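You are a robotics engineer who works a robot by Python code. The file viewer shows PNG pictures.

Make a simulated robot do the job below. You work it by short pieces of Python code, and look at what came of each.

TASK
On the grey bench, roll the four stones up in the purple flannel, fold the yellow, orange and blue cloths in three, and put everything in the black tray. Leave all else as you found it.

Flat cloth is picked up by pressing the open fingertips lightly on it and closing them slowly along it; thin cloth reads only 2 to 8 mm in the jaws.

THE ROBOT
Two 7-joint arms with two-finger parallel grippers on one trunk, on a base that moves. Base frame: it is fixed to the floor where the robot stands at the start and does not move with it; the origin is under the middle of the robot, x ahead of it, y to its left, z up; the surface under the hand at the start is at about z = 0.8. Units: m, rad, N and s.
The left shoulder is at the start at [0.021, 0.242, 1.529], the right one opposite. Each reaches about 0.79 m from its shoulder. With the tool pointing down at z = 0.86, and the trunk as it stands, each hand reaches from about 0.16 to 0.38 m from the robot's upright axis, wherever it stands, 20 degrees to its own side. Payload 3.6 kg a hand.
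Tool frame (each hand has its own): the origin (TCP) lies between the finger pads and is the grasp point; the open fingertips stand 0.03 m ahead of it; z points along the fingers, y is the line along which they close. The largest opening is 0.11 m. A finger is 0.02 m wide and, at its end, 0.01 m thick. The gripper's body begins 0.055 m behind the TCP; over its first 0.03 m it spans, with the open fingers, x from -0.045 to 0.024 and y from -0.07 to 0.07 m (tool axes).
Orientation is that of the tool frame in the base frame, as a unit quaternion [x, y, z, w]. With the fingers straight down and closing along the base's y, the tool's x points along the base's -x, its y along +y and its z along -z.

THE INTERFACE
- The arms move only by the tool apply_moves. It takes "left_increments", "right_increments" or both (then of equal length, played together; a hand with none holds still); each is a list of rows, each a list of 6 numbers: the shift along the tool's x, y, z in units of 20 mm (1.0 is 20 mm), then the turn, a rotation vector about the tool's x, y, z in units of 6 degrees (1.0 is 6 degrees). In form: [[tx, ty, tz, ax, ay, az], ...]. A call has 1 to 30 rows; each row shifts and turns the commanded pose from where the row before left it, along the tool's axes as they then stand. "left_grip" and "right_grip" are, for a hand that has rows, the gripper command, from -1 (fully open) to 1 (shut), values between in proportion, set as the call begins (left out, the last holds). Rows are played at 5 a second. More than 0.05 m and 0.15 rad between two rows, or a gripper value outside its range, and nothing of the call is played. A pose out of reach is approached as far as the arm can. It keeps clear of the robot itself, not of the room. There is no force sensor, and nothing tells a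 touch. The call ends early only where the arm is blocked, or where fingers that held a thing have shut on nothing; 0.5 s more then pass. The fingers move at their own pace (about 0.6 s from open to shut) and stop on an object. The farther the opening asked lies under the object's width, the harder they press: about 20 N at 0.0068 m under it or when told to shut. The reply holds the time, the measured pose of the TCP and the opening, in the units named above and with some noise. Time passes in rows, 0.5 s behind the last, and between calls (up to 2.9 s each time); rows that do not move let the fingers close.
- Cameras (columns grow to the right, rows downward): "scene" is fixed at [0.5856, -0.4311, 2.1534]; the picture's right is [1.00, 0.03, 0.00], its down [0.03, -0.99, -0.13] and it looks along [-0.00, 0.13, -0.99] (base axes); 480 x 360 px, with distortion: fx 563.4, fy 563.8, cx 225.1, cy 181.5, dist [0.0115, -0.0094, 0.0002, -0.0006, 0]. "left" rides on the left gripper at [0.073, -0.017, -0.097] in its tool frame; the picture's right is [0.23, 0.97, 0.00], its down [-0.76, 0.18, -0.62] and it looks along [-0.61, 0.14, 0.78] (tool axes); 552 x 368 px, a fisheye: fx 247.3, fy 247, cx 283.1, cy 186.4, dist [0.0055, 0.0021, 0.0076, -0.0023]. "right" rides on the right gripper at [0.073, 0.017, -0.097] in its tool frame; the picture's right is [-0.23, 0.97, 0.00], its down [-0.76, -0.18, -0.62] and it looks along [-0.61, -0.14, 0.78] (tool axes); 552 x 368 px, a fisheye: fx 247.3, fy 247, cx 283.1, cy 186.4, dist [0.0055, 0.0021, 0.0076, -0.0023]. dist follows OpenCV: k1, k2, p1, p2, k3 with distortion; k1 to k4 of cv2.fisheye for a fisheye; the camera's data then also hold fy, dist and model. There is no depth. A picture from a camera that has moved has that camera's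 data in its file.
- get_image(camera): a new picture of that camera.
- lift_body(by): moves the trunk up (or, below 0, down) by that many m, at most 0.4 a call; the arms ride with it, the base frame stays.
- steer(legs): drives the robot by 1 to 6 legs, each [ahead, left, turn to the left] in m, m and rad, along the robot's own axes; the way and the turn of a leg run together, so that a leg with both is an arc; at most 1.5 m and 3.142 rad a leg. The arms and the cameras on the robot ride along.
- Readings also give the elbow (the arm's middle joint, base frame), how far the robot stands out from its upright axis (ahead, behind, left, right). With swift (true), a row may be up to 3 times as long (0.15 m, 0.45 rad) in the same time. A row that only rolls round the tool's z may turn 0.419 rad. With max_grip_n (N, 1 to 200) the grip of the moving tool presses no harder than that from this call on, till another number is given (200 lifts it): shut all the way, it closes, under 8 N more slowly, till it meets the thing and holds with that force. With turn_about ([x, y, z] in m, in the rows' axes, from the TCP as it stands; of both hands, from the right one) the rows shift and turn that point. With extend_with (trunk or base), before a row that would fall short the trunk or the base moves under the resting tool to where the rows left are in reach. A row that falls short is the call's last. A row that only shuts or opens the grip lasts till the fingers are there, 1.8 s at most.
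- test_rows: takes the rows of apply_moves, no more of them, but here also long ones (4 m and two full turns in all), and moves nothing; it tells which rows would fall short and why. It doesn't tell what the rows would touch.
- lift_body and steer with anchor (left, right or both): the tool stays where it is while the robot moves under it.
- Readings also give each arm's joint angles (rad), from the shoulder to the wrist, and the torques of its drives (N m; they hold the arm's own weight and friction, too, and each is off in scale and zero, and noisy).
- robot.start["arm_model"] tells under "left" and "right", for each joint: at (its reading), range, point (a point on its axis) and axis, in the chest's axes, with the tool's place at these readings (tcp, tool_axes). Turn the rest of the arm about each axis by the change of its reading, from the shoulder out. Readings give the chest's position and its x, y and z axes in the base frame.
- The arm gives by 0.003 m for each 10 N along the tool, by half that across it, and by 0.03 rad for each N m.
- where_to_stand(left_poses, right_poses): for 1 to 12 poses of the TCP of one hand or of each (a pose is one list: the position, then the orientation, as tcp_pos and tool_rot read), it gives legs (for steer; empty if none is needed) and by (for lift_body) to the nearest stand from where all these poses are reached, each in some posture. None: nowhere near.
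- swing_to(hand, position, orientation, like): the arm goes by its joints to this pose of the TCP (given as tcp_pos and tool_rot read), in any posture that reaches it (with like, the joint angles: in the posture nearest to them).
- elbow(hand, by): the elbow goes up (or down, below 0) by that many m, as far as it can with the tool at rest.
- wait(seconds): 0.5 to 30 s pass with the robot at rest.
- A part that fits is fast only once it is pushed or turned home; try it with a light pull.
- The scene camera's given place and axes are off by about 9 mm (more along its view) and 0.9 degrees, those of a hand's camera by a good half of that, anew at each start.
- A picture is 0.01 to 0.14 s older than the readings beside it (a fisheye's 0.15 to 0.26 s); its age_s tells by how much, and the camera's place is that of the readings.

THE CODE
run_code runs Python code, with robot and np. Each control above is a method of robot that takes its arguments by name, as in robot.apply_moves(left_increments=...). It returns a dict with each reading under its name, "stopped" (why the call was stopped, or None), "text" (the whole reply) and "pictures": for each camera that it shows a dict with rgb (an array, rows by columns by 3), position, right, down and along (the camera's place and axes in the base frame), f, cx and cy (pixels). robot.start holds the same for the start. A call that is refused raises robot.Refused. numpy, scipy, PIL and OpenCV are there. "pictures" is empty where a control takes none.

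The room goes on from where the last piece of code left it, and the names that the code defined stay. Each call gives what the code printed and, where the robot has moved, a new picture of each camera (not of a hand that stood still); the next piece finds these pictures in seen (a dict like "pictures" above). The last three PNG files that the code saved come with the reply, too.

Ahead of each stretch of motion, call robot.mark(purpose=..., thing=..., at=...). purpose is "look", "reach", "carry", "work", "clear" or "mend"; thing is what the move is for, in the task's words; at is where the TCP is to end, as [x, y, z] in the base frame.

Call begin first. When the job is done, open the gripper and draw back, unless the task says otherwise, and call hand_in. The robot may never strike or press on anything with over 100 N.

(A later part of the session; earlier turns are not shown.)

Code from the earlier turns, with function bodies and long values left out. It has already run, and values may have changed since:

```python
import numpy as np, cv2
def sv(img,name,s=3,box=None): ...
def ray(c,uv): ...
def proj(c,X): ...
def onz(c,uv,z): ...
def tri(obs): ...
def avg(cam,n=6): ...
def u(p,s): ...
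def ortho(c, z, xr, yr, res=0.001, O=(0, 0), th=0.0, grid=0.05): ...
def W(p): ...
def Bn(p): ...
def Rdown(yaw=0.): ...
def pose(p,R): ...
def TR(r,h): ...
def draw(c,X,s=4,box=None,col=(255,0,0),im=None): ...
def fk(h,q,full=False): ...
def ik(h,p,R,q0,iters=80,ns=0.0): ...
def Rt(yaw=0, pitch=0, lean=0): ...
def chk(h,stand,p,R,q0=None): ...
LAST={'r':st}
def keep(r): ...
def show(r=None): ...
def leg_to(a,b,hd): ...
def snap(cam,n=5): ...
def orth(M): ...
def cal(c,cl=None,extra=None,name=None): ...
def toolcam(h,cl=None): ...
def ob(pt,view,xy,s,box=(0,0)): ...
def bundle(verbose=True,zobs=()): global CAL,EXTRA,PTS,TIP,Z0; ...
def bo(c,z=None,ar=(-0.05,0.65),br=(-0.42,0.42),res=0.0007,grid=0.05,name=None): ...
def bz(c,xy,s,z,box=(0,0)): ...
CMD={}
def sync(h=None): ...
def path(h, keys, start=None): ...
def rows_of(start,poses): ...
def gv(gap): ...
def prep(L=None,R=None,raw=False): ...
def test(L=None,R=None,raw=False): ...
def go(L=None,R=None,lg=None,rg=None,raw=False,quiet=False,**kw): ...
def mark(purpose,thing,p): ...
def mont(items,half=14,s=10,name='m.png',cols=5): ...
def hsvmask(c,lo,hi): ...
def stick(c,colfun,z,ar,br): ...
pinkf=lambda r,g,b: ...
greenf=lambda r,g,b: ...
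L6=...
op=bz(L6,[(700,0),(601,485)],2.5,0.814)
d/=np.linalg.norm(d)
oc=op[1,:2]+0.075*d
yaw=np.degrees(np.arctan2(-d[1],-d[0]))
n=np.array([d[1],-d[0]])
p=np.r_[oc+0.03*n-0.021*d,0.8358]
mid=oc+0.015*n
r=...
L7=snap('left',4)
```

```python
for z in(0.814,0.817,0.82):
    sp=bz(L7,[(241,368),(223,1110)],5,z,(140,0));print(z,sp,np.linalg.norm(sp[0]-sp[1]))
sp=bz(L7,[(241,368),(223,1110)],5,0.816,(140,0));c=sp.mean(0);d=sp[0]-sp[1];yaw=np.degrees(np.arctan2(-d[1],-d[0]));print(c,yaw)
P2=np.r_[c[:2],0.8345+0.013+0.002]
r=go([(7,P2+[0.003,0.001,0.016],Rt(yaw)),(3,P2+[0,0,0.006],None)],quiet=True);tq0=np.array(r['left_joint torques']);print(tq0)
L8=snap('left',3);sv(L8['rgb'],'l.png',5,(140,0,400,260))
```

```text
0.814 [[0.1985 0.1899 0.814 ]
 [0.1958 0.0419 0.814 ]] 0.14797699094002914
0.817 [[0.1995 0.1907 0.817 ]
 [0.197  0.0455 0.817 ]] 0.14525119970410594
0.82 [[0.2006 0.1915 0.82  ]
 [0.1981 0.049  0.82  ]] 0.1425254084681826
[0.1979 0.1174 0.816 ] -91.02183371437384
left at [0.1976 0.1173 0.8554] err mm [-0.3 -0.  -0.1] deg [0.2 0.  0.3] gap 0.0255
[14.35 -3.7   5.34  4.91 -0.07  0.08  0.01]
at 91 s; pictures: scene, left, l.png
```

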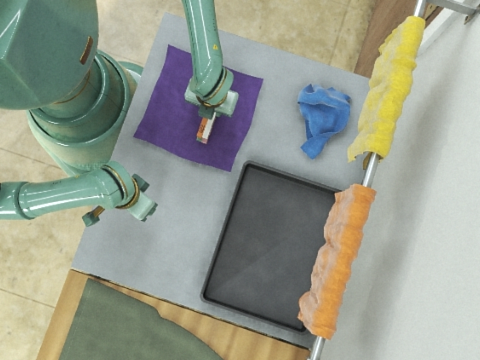

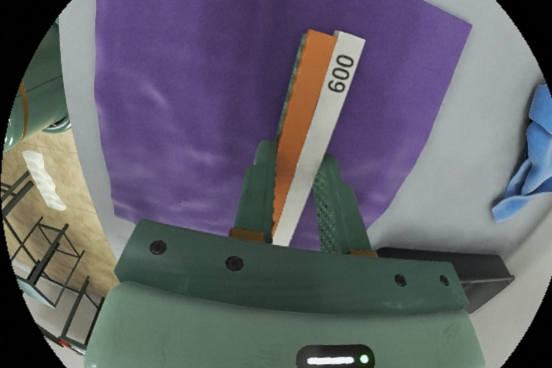

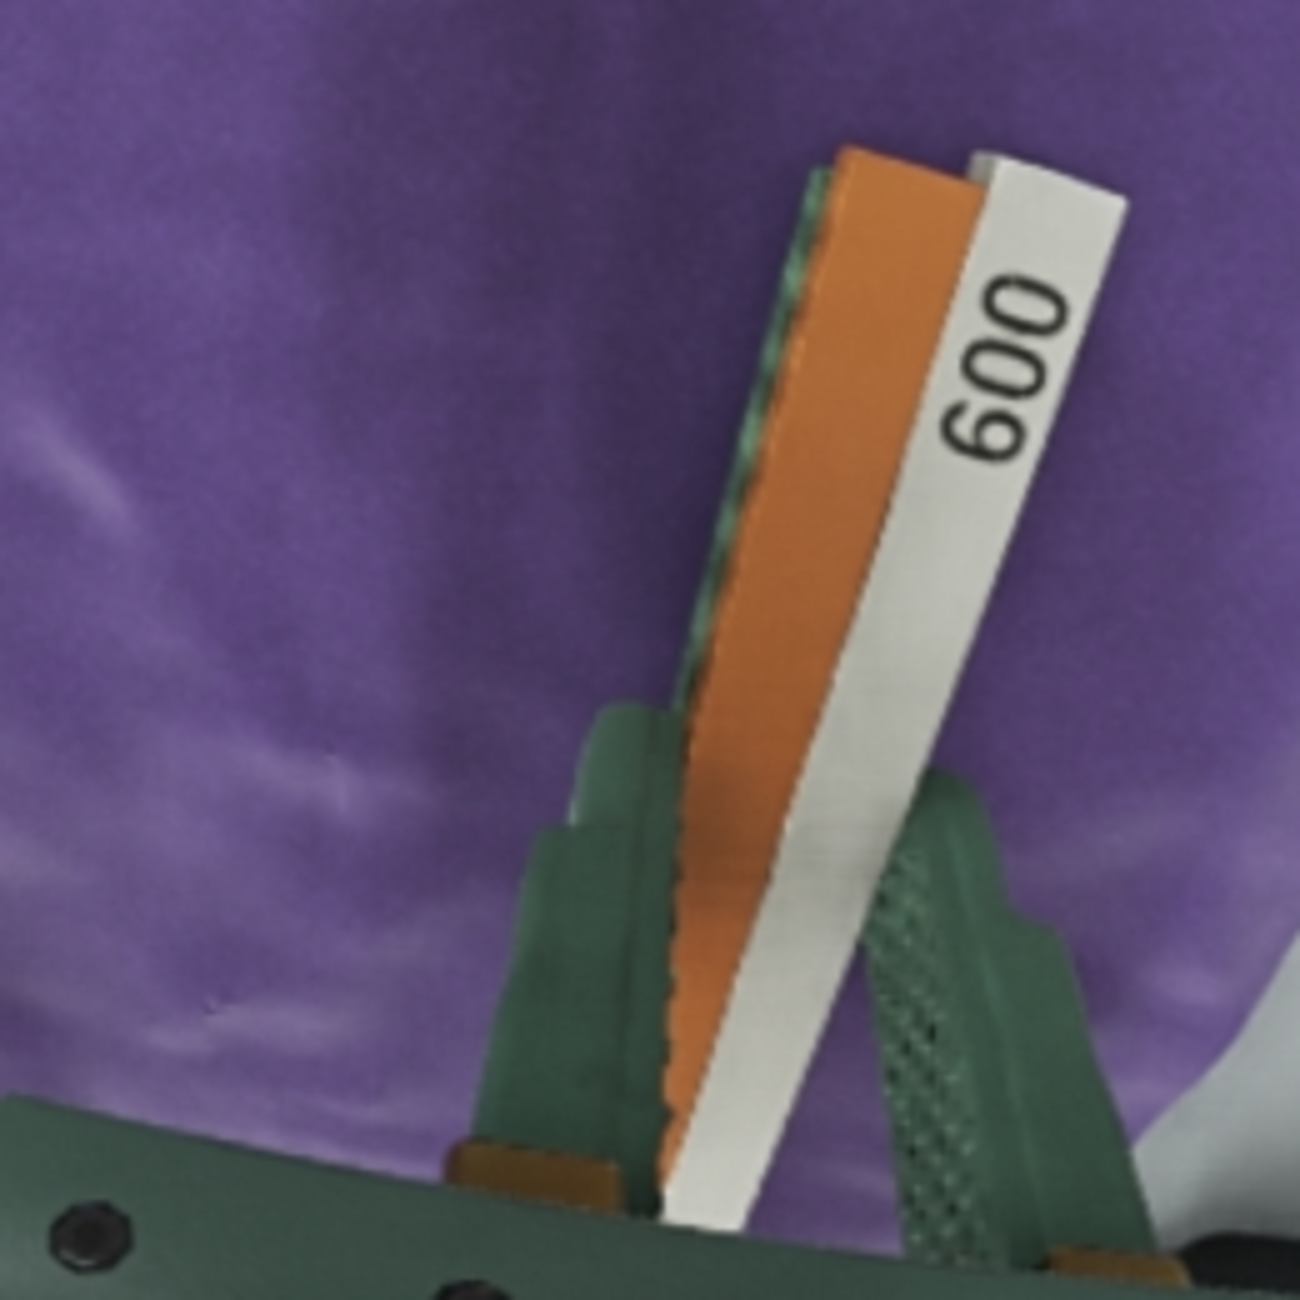

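```python
print(bz(L8,[(812,170),(675,700)],5,0.800,(140,0)),bz(L8,[(812,170),(675,700)],5,0.813,(140,0)),bz(L8,[(843,147),(690,720)],5,0.833,(140,0)))
r=go([(3,np.r_[P2[0]-0.0005,P2[1],0.8455],None)],quiet=True);print(np.array(r['left_joint torques'])-tq0)
```

```text
[[0.1843 0.1889 0.8   ]
 [0.1834 0.1144 0.8   ]] [[0.1833 0.1893 0.813 ]
 [0.1825 0.1211 0.813 ]] [[0.1841 0.1928 0.833 ]
 [0.1833 0.1293 0.833 ]]
left at [0.1968 0.1179 0.8448] err mm [-0.6  0.5 -0.7] deg [0.2 0.  0.3] gap 0.0255
[ 0.5  -0.08  0.16 -0.54  0.09 -0.12  0.02]
at 94 s; pictures: scene, left
```

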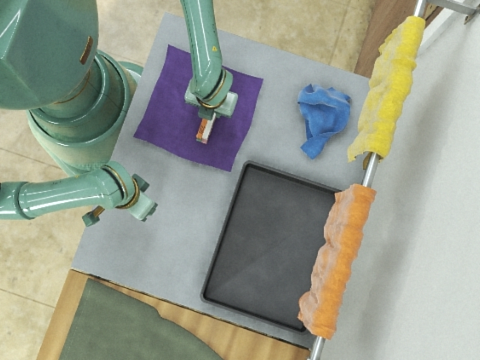

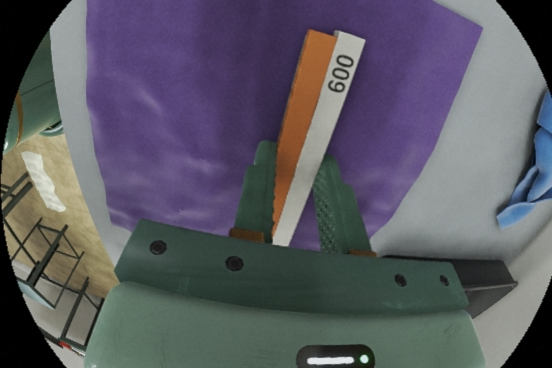

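```python
r=go([(2,np.r_[P2[0]+0.0003,P2[1],0.8425],None)],quiet=True);print(np.array(r['left_joint torques'])-tq0)
L9=snap('left',3);sv(L9['rgb'],'l.png',5,(140,0,400,260))
```

```text
left at [0.1977 0.1178 0.844 ] err mm [-0.5  0.4  1.5] deg [ 0.1 -0.1  0.1] gap 0.0255
[-0.9   0.46 -0.65 -1.33  0.    0.1  -0.04]
at 97 s; pictures: scene, l.png
```

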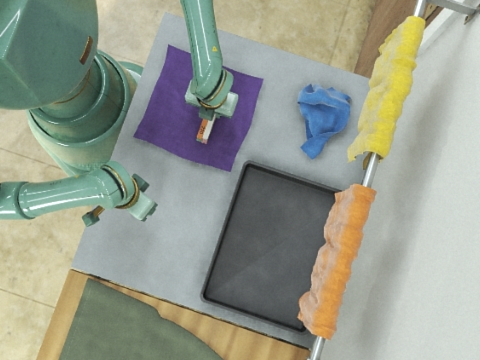

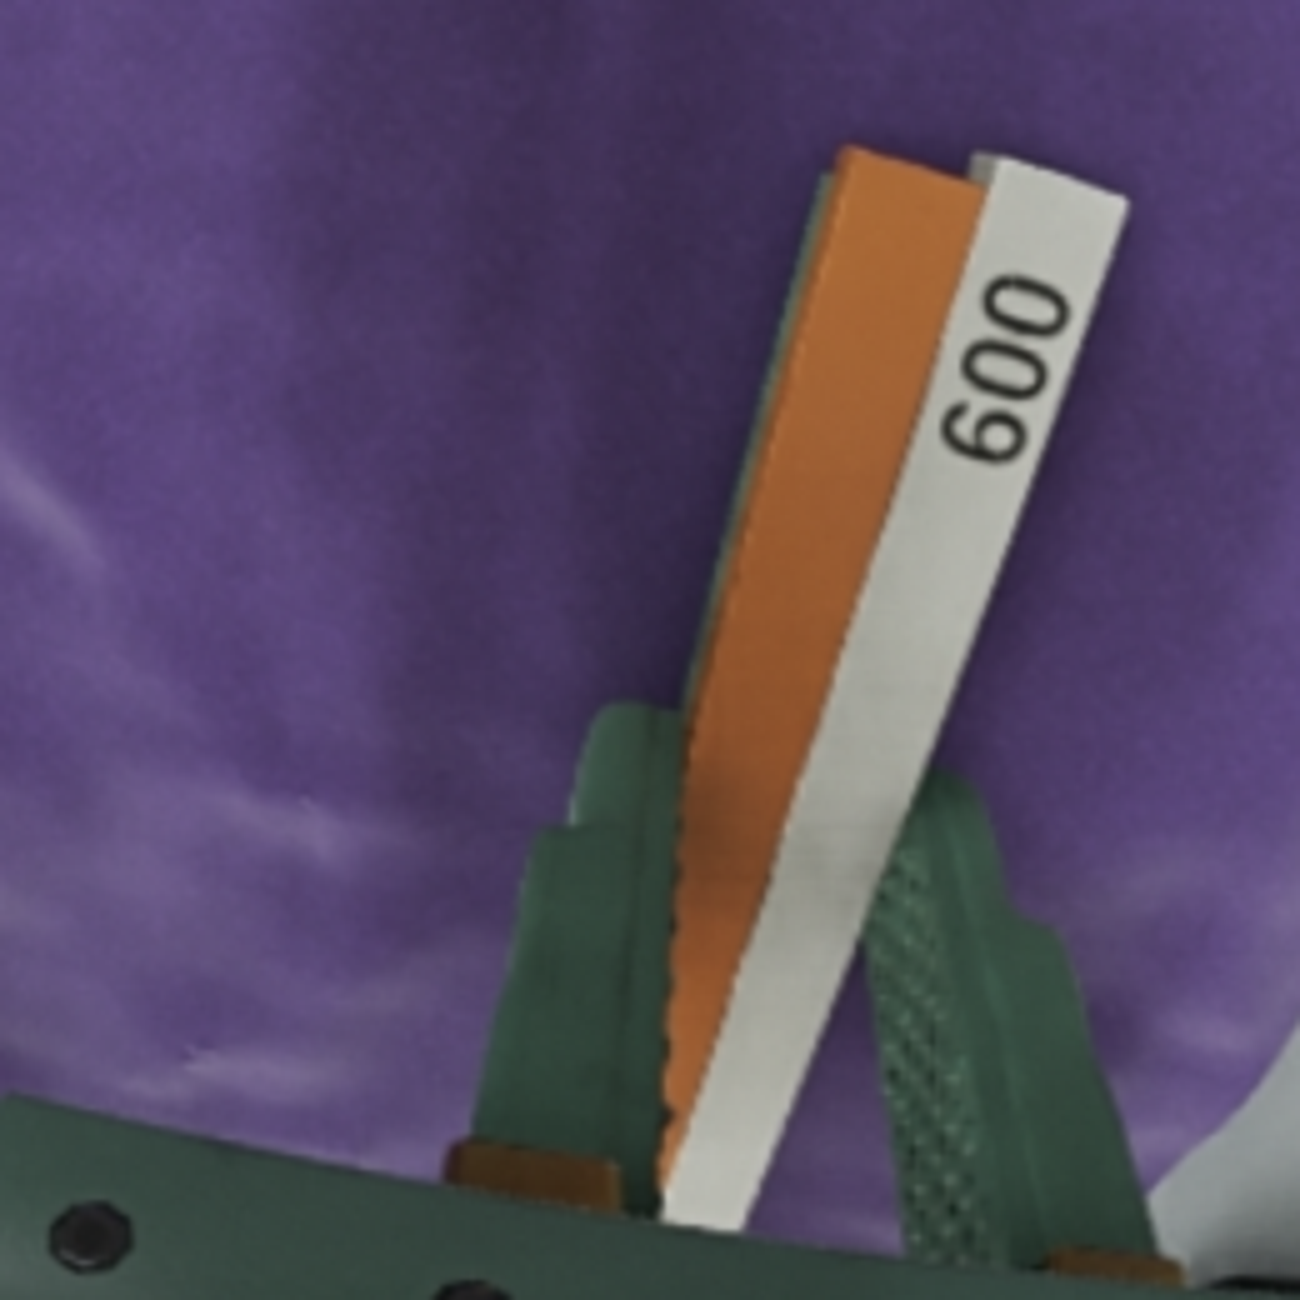

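```python
p=CMD['left'][0]
Lk=[(2,p+[0,0,0.0015],None),(4,p+[0,0.002,0.036],None),(16,(0.283,0.21,0.868),Rt(0))]
Rk=[(5,None,None),(17,(0.279,0.025,0.868),Rt(0))]
t=test(Lk,Rk)
if 'every row' in t:
    mark('reach','purple flannel',(0.285,0.21,0.83))
    r=go(Lk,Rk,lg=0.036,rg=0.036)
    La=snap('left',3);Ra=snap('right',3);sv(La['rgb'],'l.png',2.5);sv(Ra['rgb'],'r.png',2.5)
```

```text
TEST every row is in reach
left at [0.2831 0.2098 0.8683] err mm [ 0.1 -0.2  0.3] deg [ 0.1 -0.1  0.2] gap 0.0355
right at [0.2795 0.0251 0.8677] err mm [ 0.5  0.1 -0.3] deg [ 0.1  0.2 -0.1] gap 0.0374
left B [0.2831 0.2098 0.8683] z [ 0.002  0.002 -1.   ] y [-0.004  1.     0.002] gap 0.0355 q [0.88, 0.22, -1.01, 1.18, 1.36, -1.88, 1.36] elb [0.06 0.39 1.09]
right B [0.2795 0.0251 0.8677] z [-0.004  0.001 -1.   ] y [0.002 1.    0.001] gap 0.0374 q [0.62, -0.24, -0.19, 1.13, 2.3, 2.13, 2.68] elb [ 0.   -0.05  1.05]
t 103.4 base [-0.219  0.108] -0.4 chest z 1.2895 out [0.56, 0.3, 0.36, 0.31] stopped None
at 103 s; pictures: scene, right, left, l.png, r.png
```

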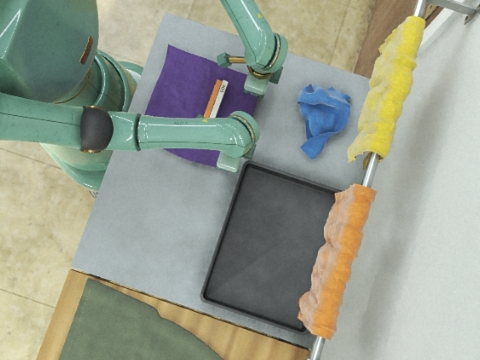

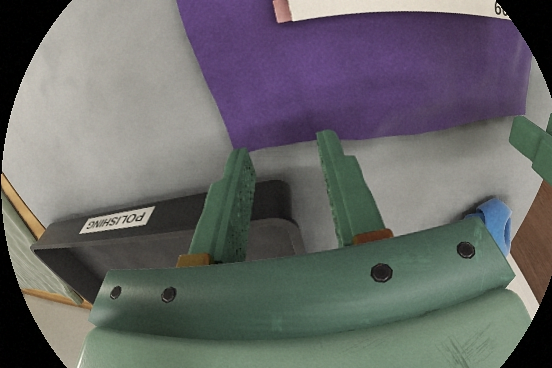

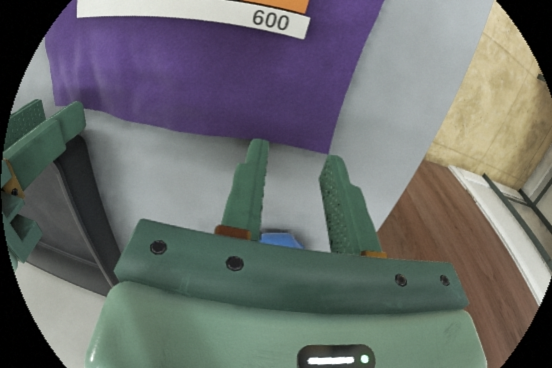

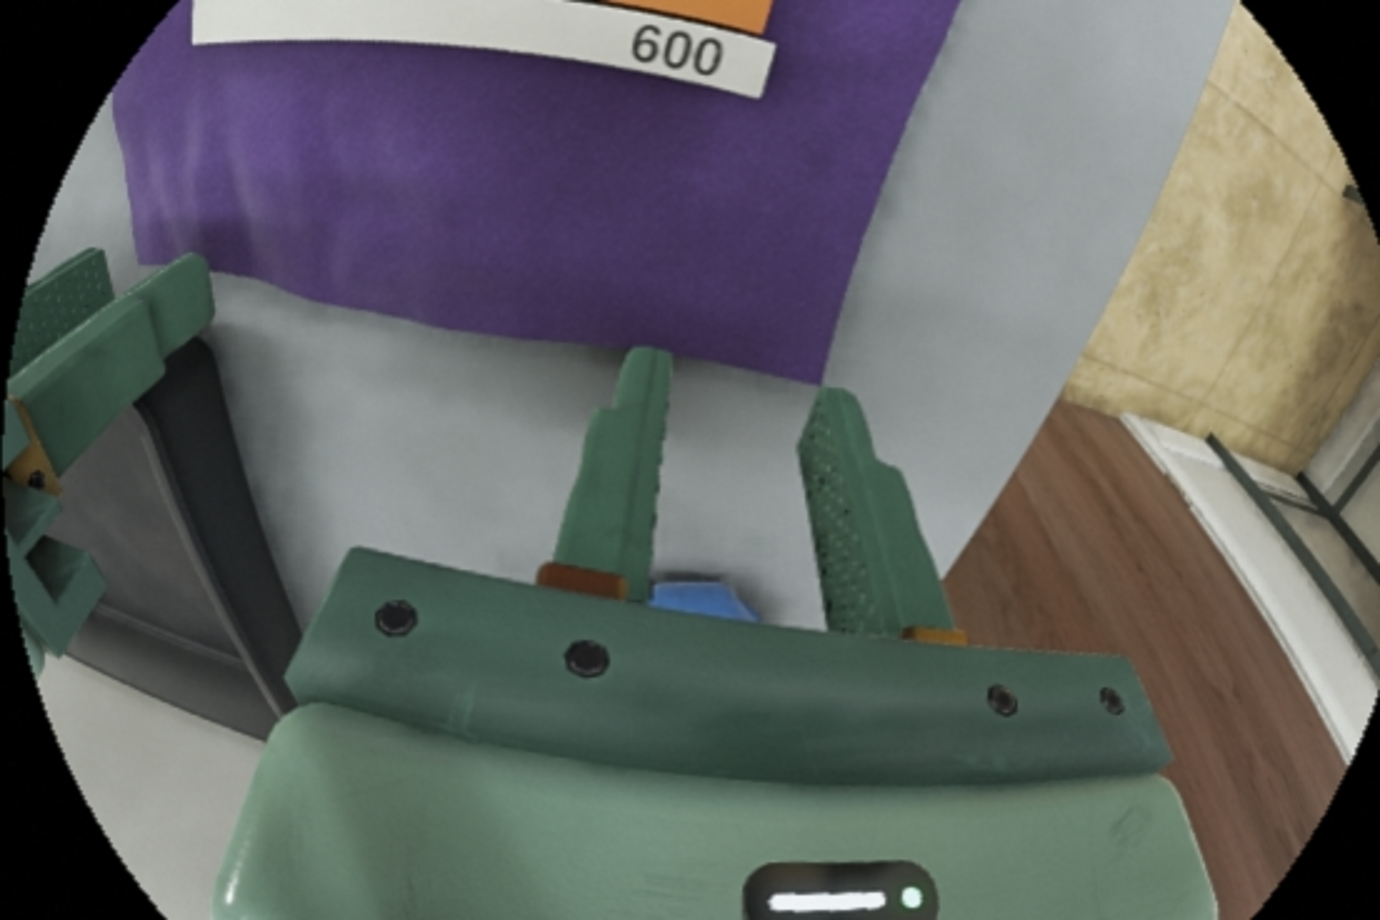

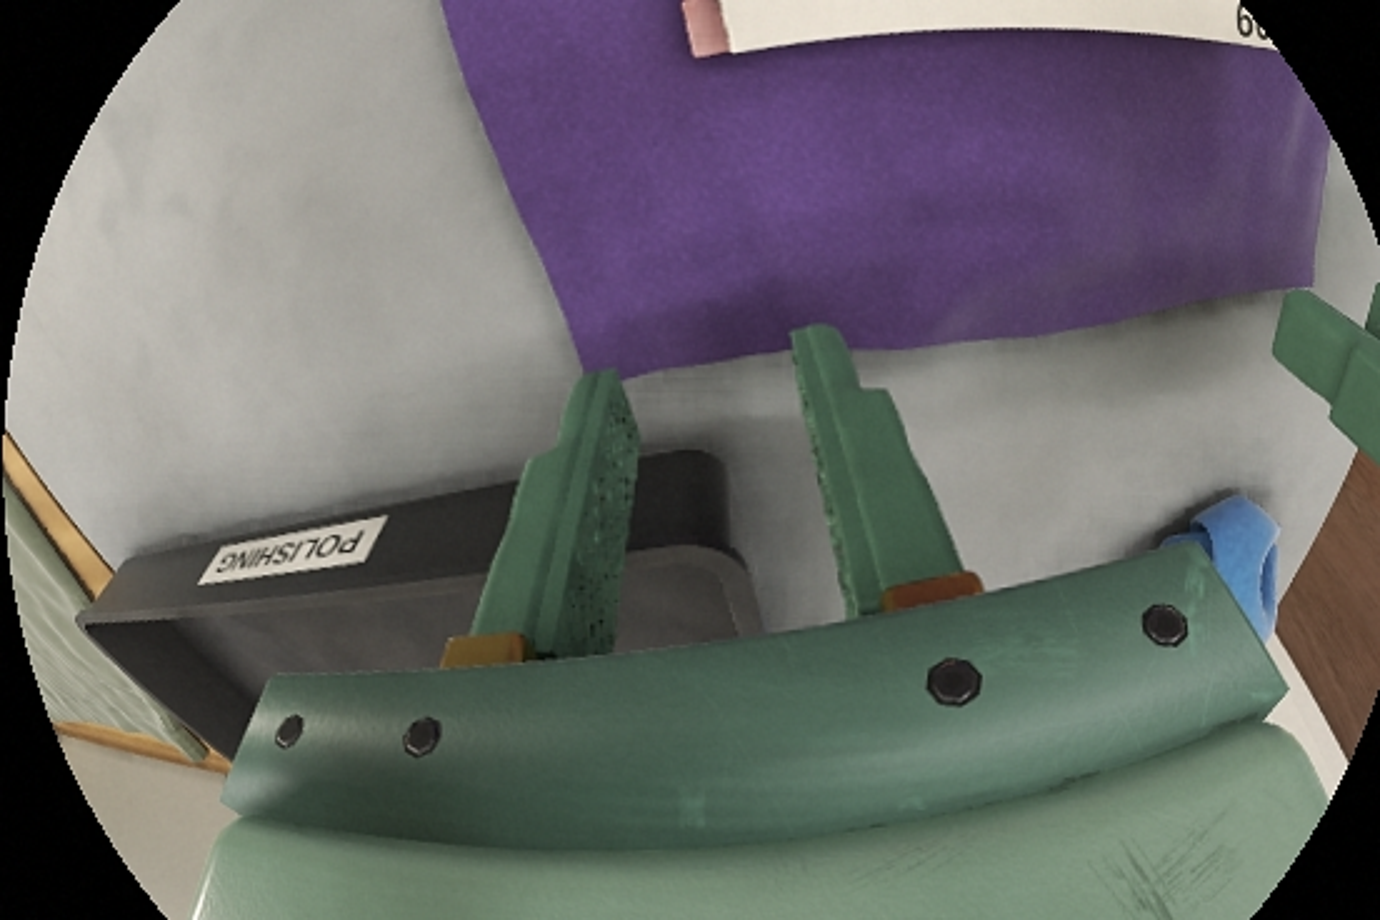

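```python
cl_=bz(La,[(822,385),(690,358)],2.5,0.800);cr_=bz(Ra,[(586,385),(760,353)],2.5,0.803);print(cl_,cr_)
print('tray rim',bz(Ra,[(640,545),(700,545),(742,575)],2.5,0.85),'foot',bz(Ra,[(640,453),(700,450)],2.5,0.803))
print('stack far edge',bz(La,[(762,98),(192,44)],2.5,0.826),bz(Ra,[(730,52)],2.5,0.829))
def tq(h): return np.array(LAST['r'][h+'_joint torques'])
def force(h,dt):
    q=LAST['r'][h+'_joint angles'];p,R,P,A=fk(h,q,True);J=np.cross(A,p-P)
    F=np.linalg.lstsq(J[:4],-dt[:4],rcond=None)[0];return F.round(1)
tl,tr=tq('left'),tq('right')
gl=np.array([cl_[0,0]-0.005,cl_[0,1]-0.029,0.8285]);gr=np.array([cr_[0,0]-0.005,cr_[0,1]+0.029,0.832])
r=go([(4,gl+[0,0,0.005],None),(2,gl,None)],[(4,gr+[0,0,0.005],None),(2,gr,None)],quiet=True)
print(force('left',tq('left')-tl),force('right',tq('right')-tr))
```

```text
[[0.294  0.2415 0.8   ]
 [0.2949 0.1989 0.8   ]] [[ 0.2911 -0.0153  0.803 ]
 [ 0.2927  0.0361  0.803 ]]
tray rim [[ 0.3137 -0.0008  0.85  ]
 [ 0.3169  0.0137  0.85  ]
 [ 0.33    0.0217  0.85  ]] foot [[ 0.3185 -0.007   0.803 ]
 [ 0.3216  0.0116  0.803 ]]
stack far edge [[0.2132 0.1971 0.826 ]
 [0.2117 0.0486 0.826 ]] [[0.2117 0.045  0.829 ]]
left at [0.2892 0.2129 0.8308] err mm [0.2 0.4 2.3] deg [ 0.1 -0.2  0. ] gap 0.0355
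right at [0.2867 0.0149 0.835 ] err mm [0.6 1.2 3. ] deg [ 0.2 -0.1 -0.1] gap 0.0347
[-5.2  2.2  7.3] [-2.4 -1.   8.1]
at 105 s; pictures: scene, right, left
```

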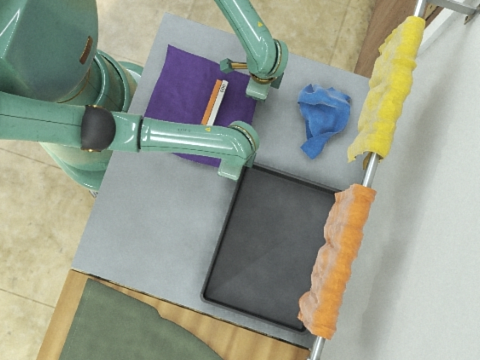

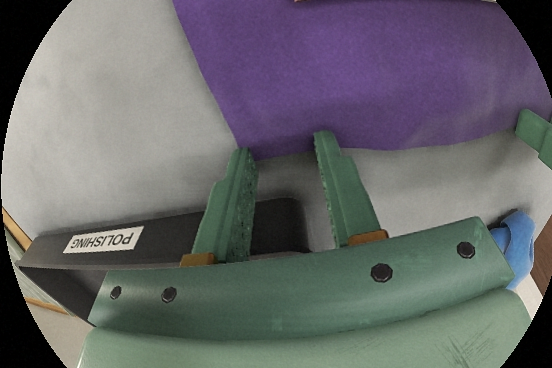

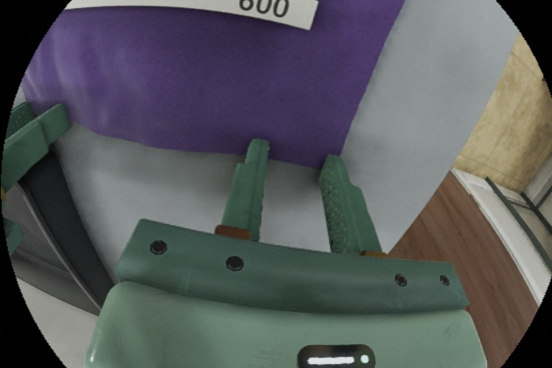

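```python
gl=np.array([gl[0],gl[1],0.8298]);gr=np.array([gr[0],gr[1],0.834])
mark('reach','purple flannel',gl+[0,-0.012,0])
t0=LAST['r']['time_s']
r=go([(1,gl,None),(4,gl+[0,-0.012,0],None),(2,None,None)],[(1,gr,None),(4,gr+[0,0.012,0],None),(2,None,None)],lg=0,rg=0,max_grip_n=7,quiet=True)
print(r['time_s']-t0,force('left',tq('left')-tl),force('right',tq('right')-tr))
La=snap('left',3);Ra=snap('right',3);sv(La['rgb'],'l.png',5,(170,20,420,260));sv(Ra['rgb'],'r.png',5,(170,20,420,260))
```

```text
left at [0.2891 0.2017 0.8308] err mm [0.  1.1 1. ] deg [ 0.1  0.  -0.1] gap 0.0057
right at [0.2864 0.0262 0.835 ] err mm [0.3 0.5 1. ] deg [ 0.  -0.1  0. ] gap 0.0082
2.0999999999999943 [-16.4   6.2  13.3] [-1.1 -0.6  3.6]
at 107 s; pictures: scene, right, left, l.png, r.png
```

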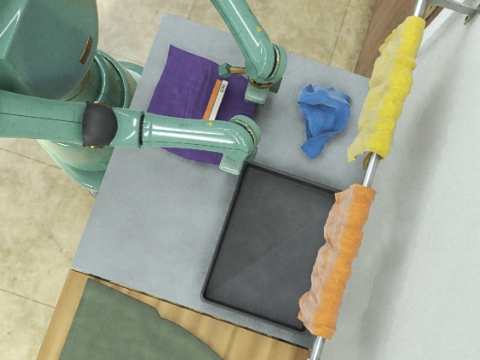

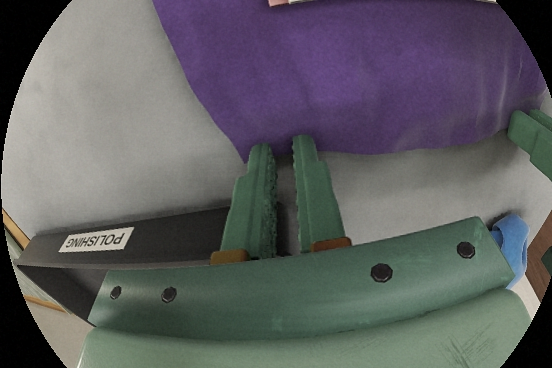

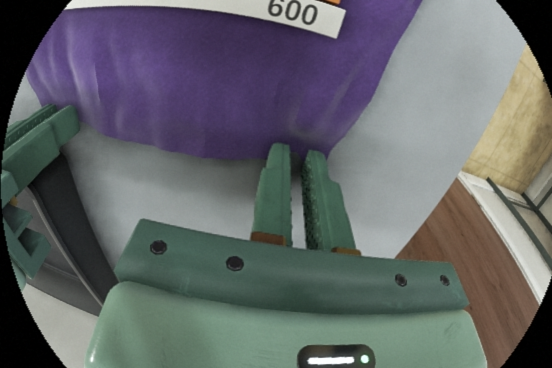

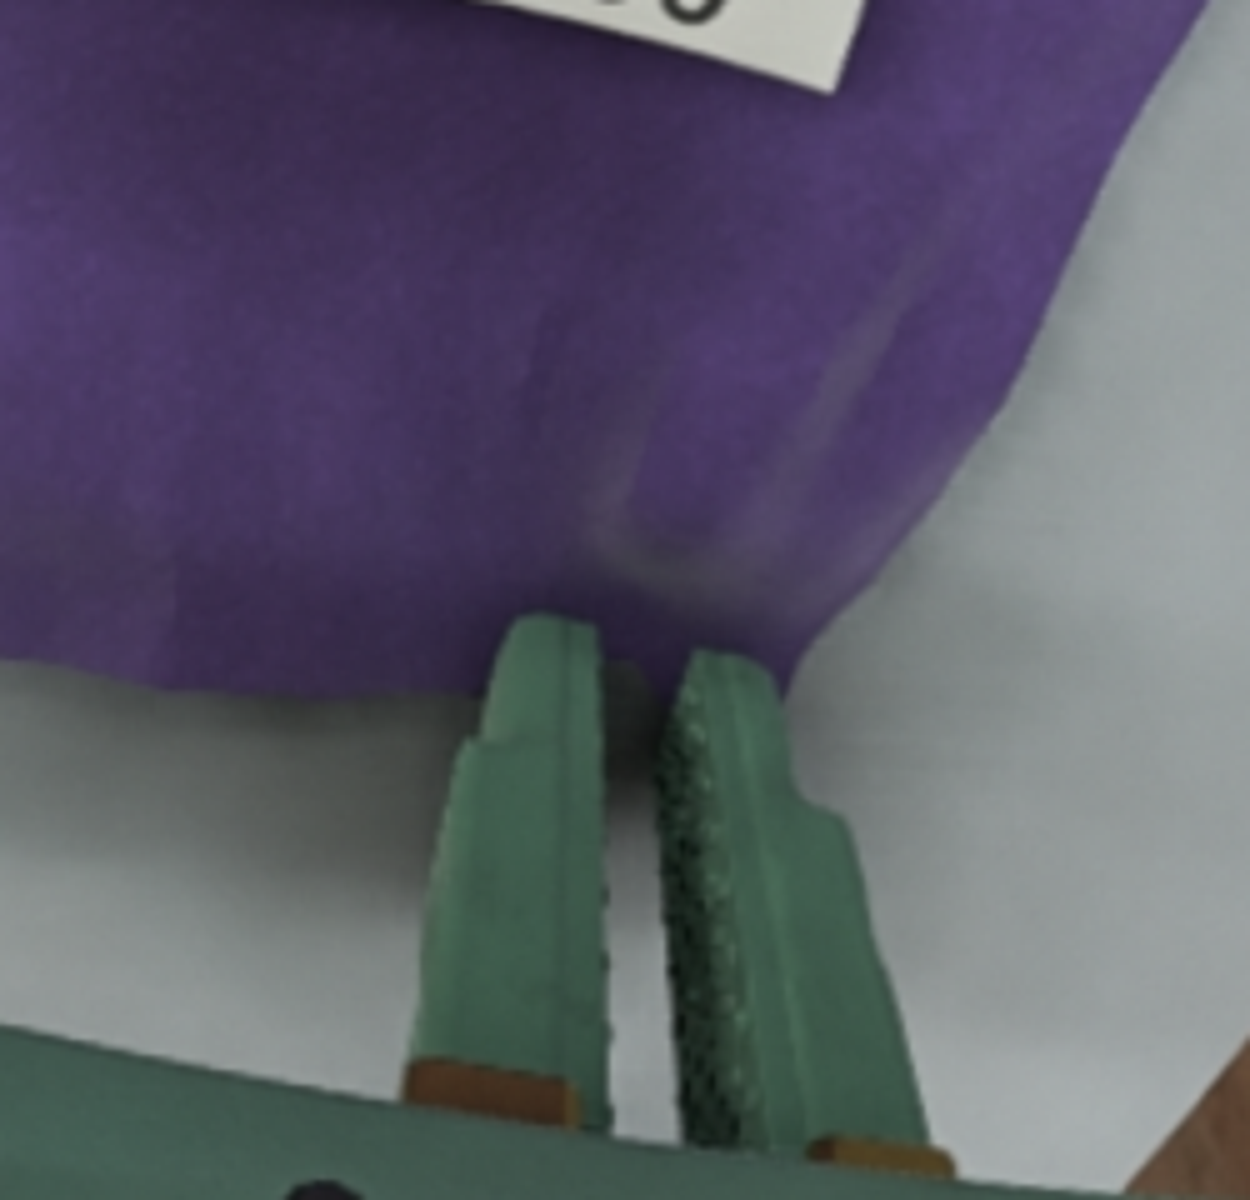

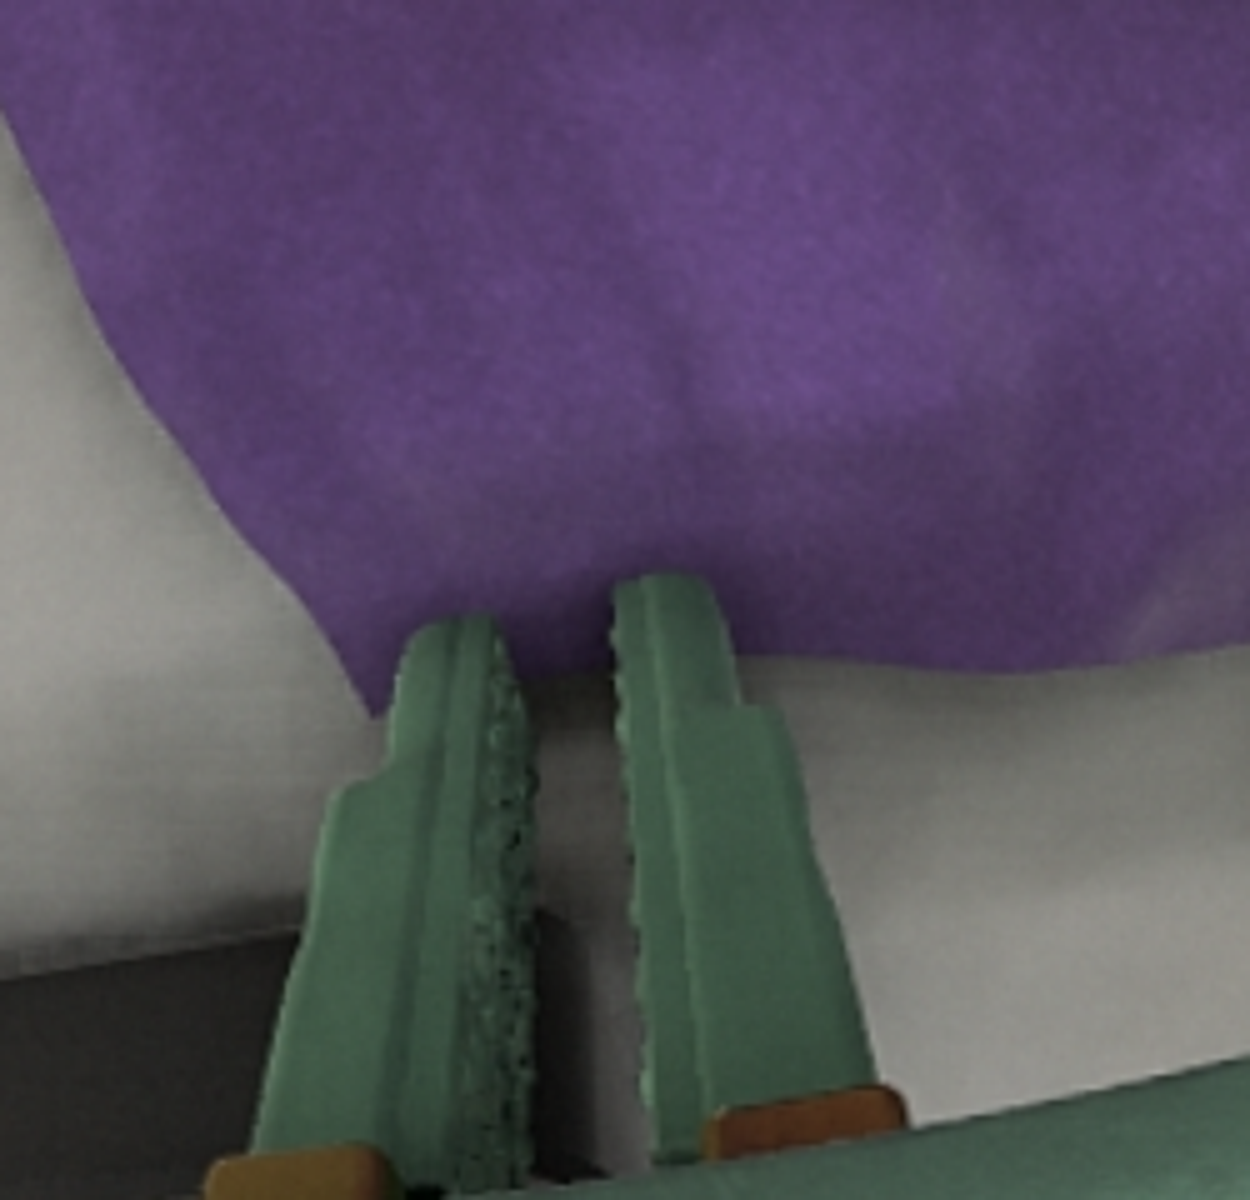

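```python
La=snap('left',3);Ra=snap('right',3);sv(La['rgb'],'l.png',5,(170,20,420,260));sv(Ra['rgb'],'r.png',5,(170,20,420,260))
print(list(robot.get_image(camera='left').keys()))
Sa=snap('scene');bo(Sa,name='s.png',ar=(-0.02,0.4),br=(-0.1,0.34),res=0.0005)
```

```text
['stopped', 'text', 'taken', 'pictures']
at 107 s; pictures: l.png, r.png, s.png
```

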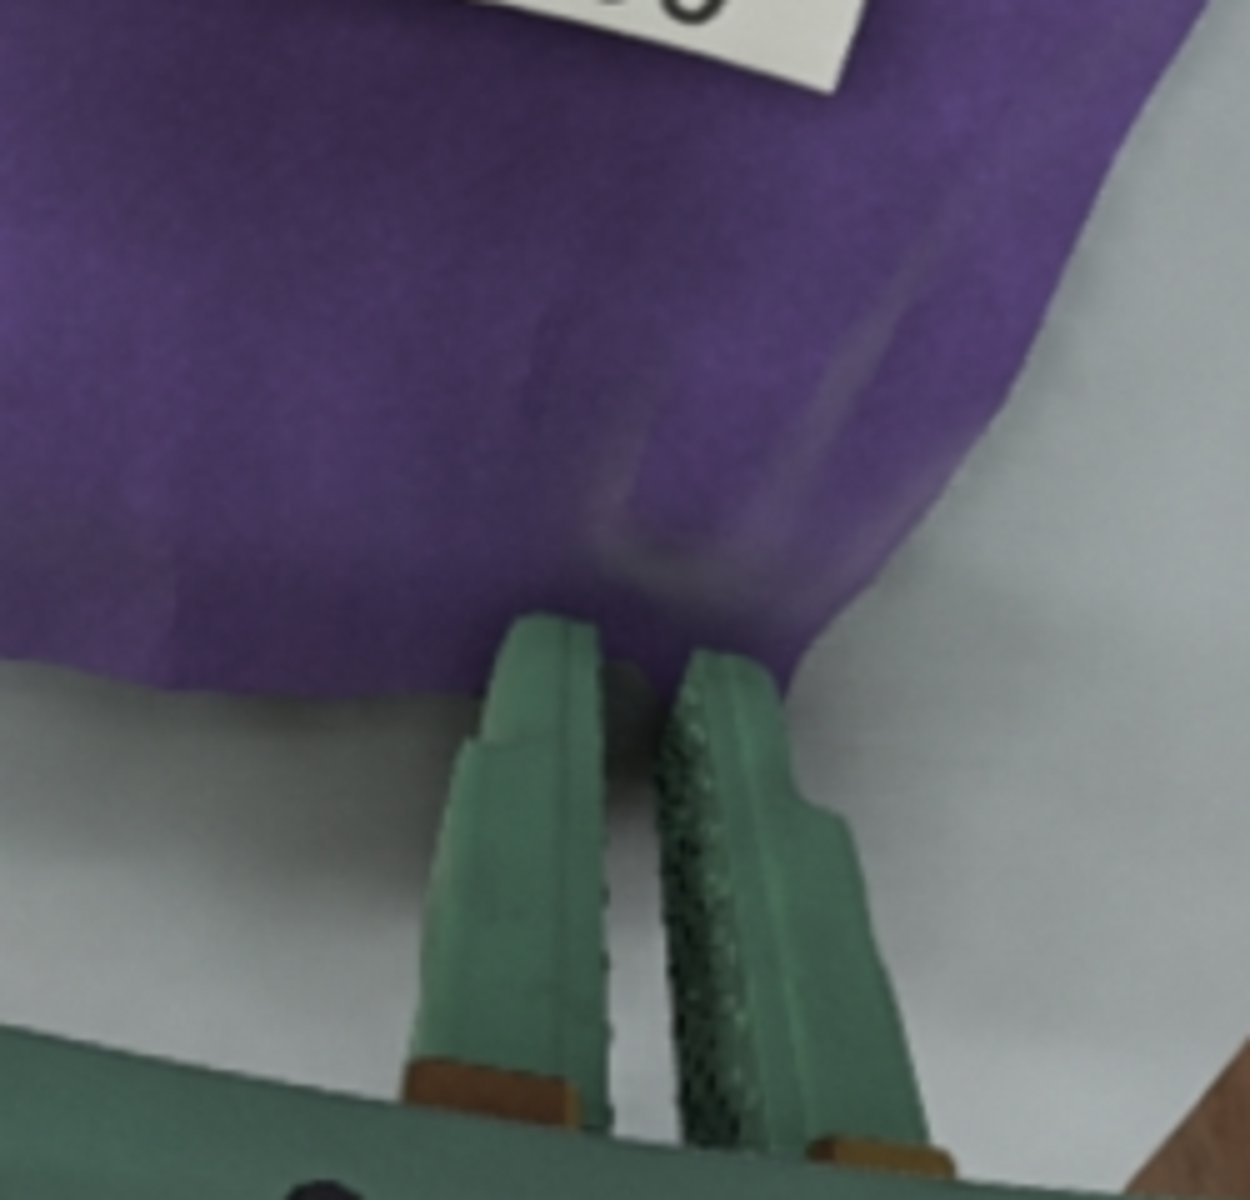

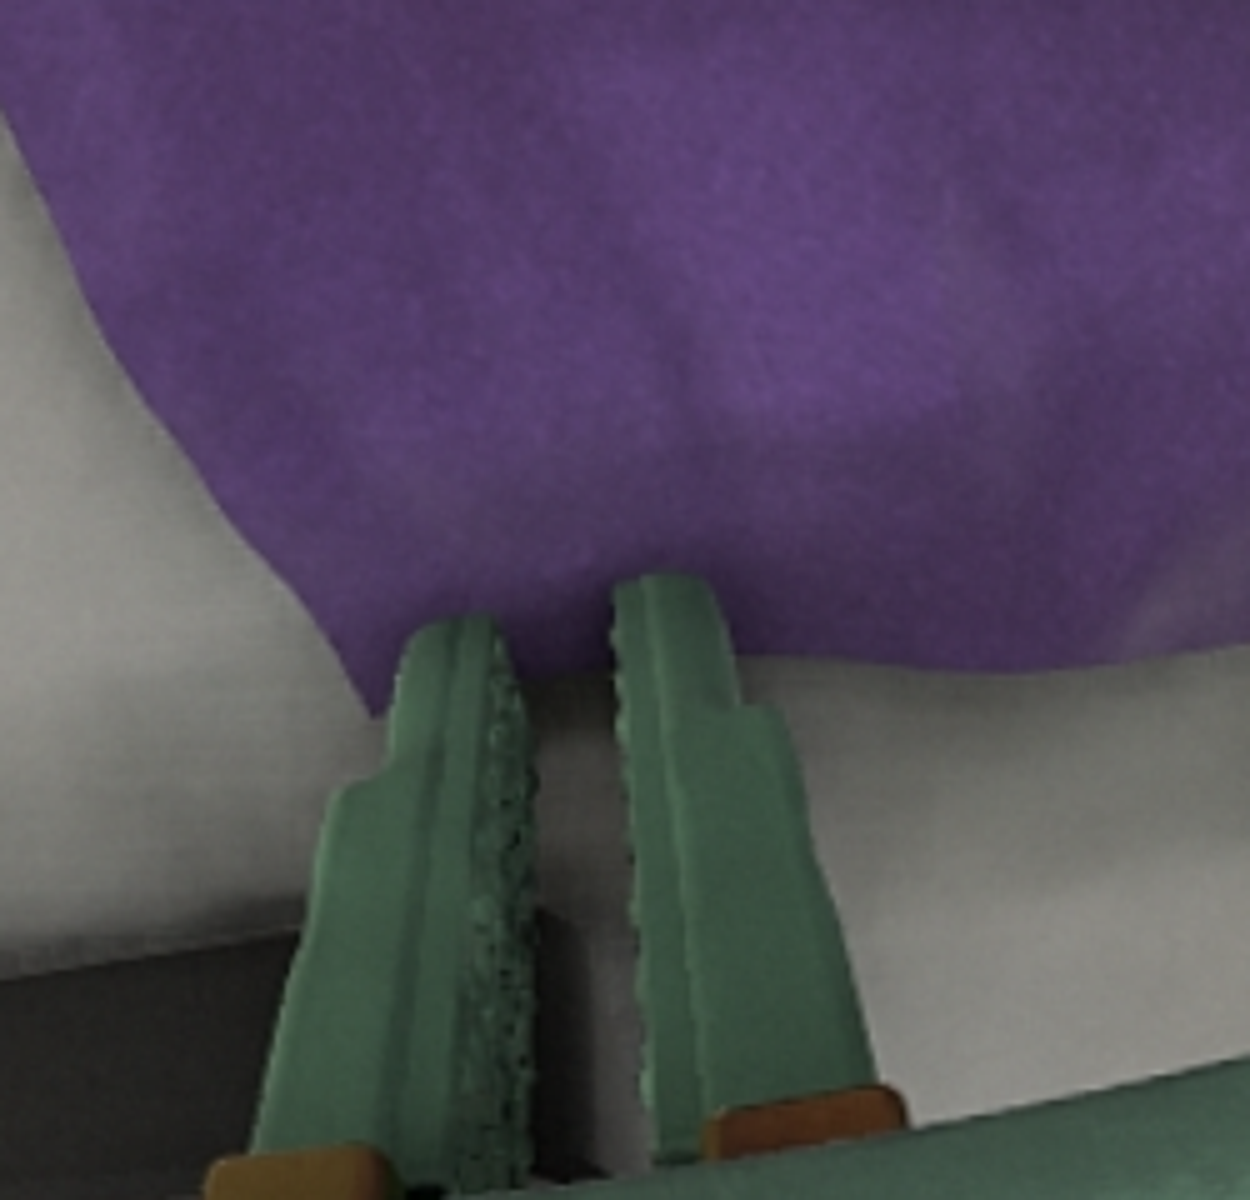

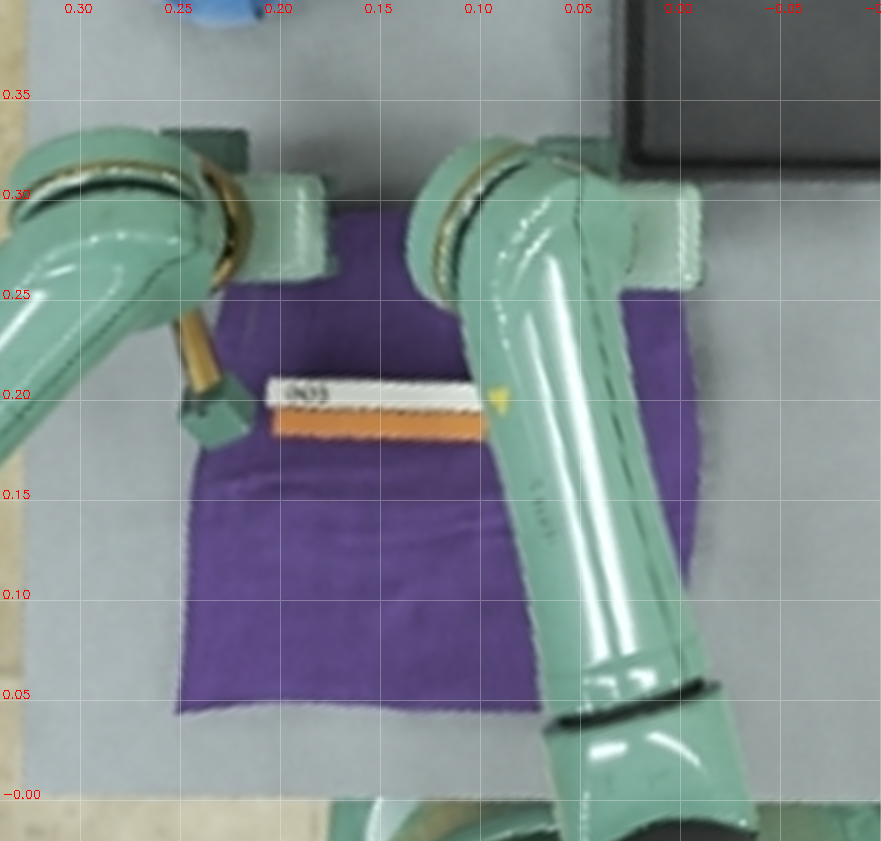

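```python
mark('work','purple flannel',(0.2,0.2,0.87))
pl,pr=CMD['left'][0].copy(),CMD['right'][0].copy()
r=go([(3,None,None),(5,pl+[-0.006,0,0.022],None)],[(3,None,None),(5,pr+[-0.006,0,0.022],None)],lg=0,rg=0,max_grip_n=20,quiet=True)
La=snap('left',3);Ra=snap('right',3);sv(La['rgb'],'l.png',5,(170,20,420,260));sv(Ra['rgb'],'r.png',5,(170,20,420,260))
```

```text
left at [0.2828 0.2008 0.8519] err mm [-0.2  0.3  0.1] deg [ 0.1  0.  -0.1] gap 0.0
right at [0.2799 0.0252 0.8561] err mm [-0.2 -0.5  0.1] deg [ 0.  -0.1  0. ] gap 0.0003
at 110 s; pictures: scene, right, left, l.png, r.png
```

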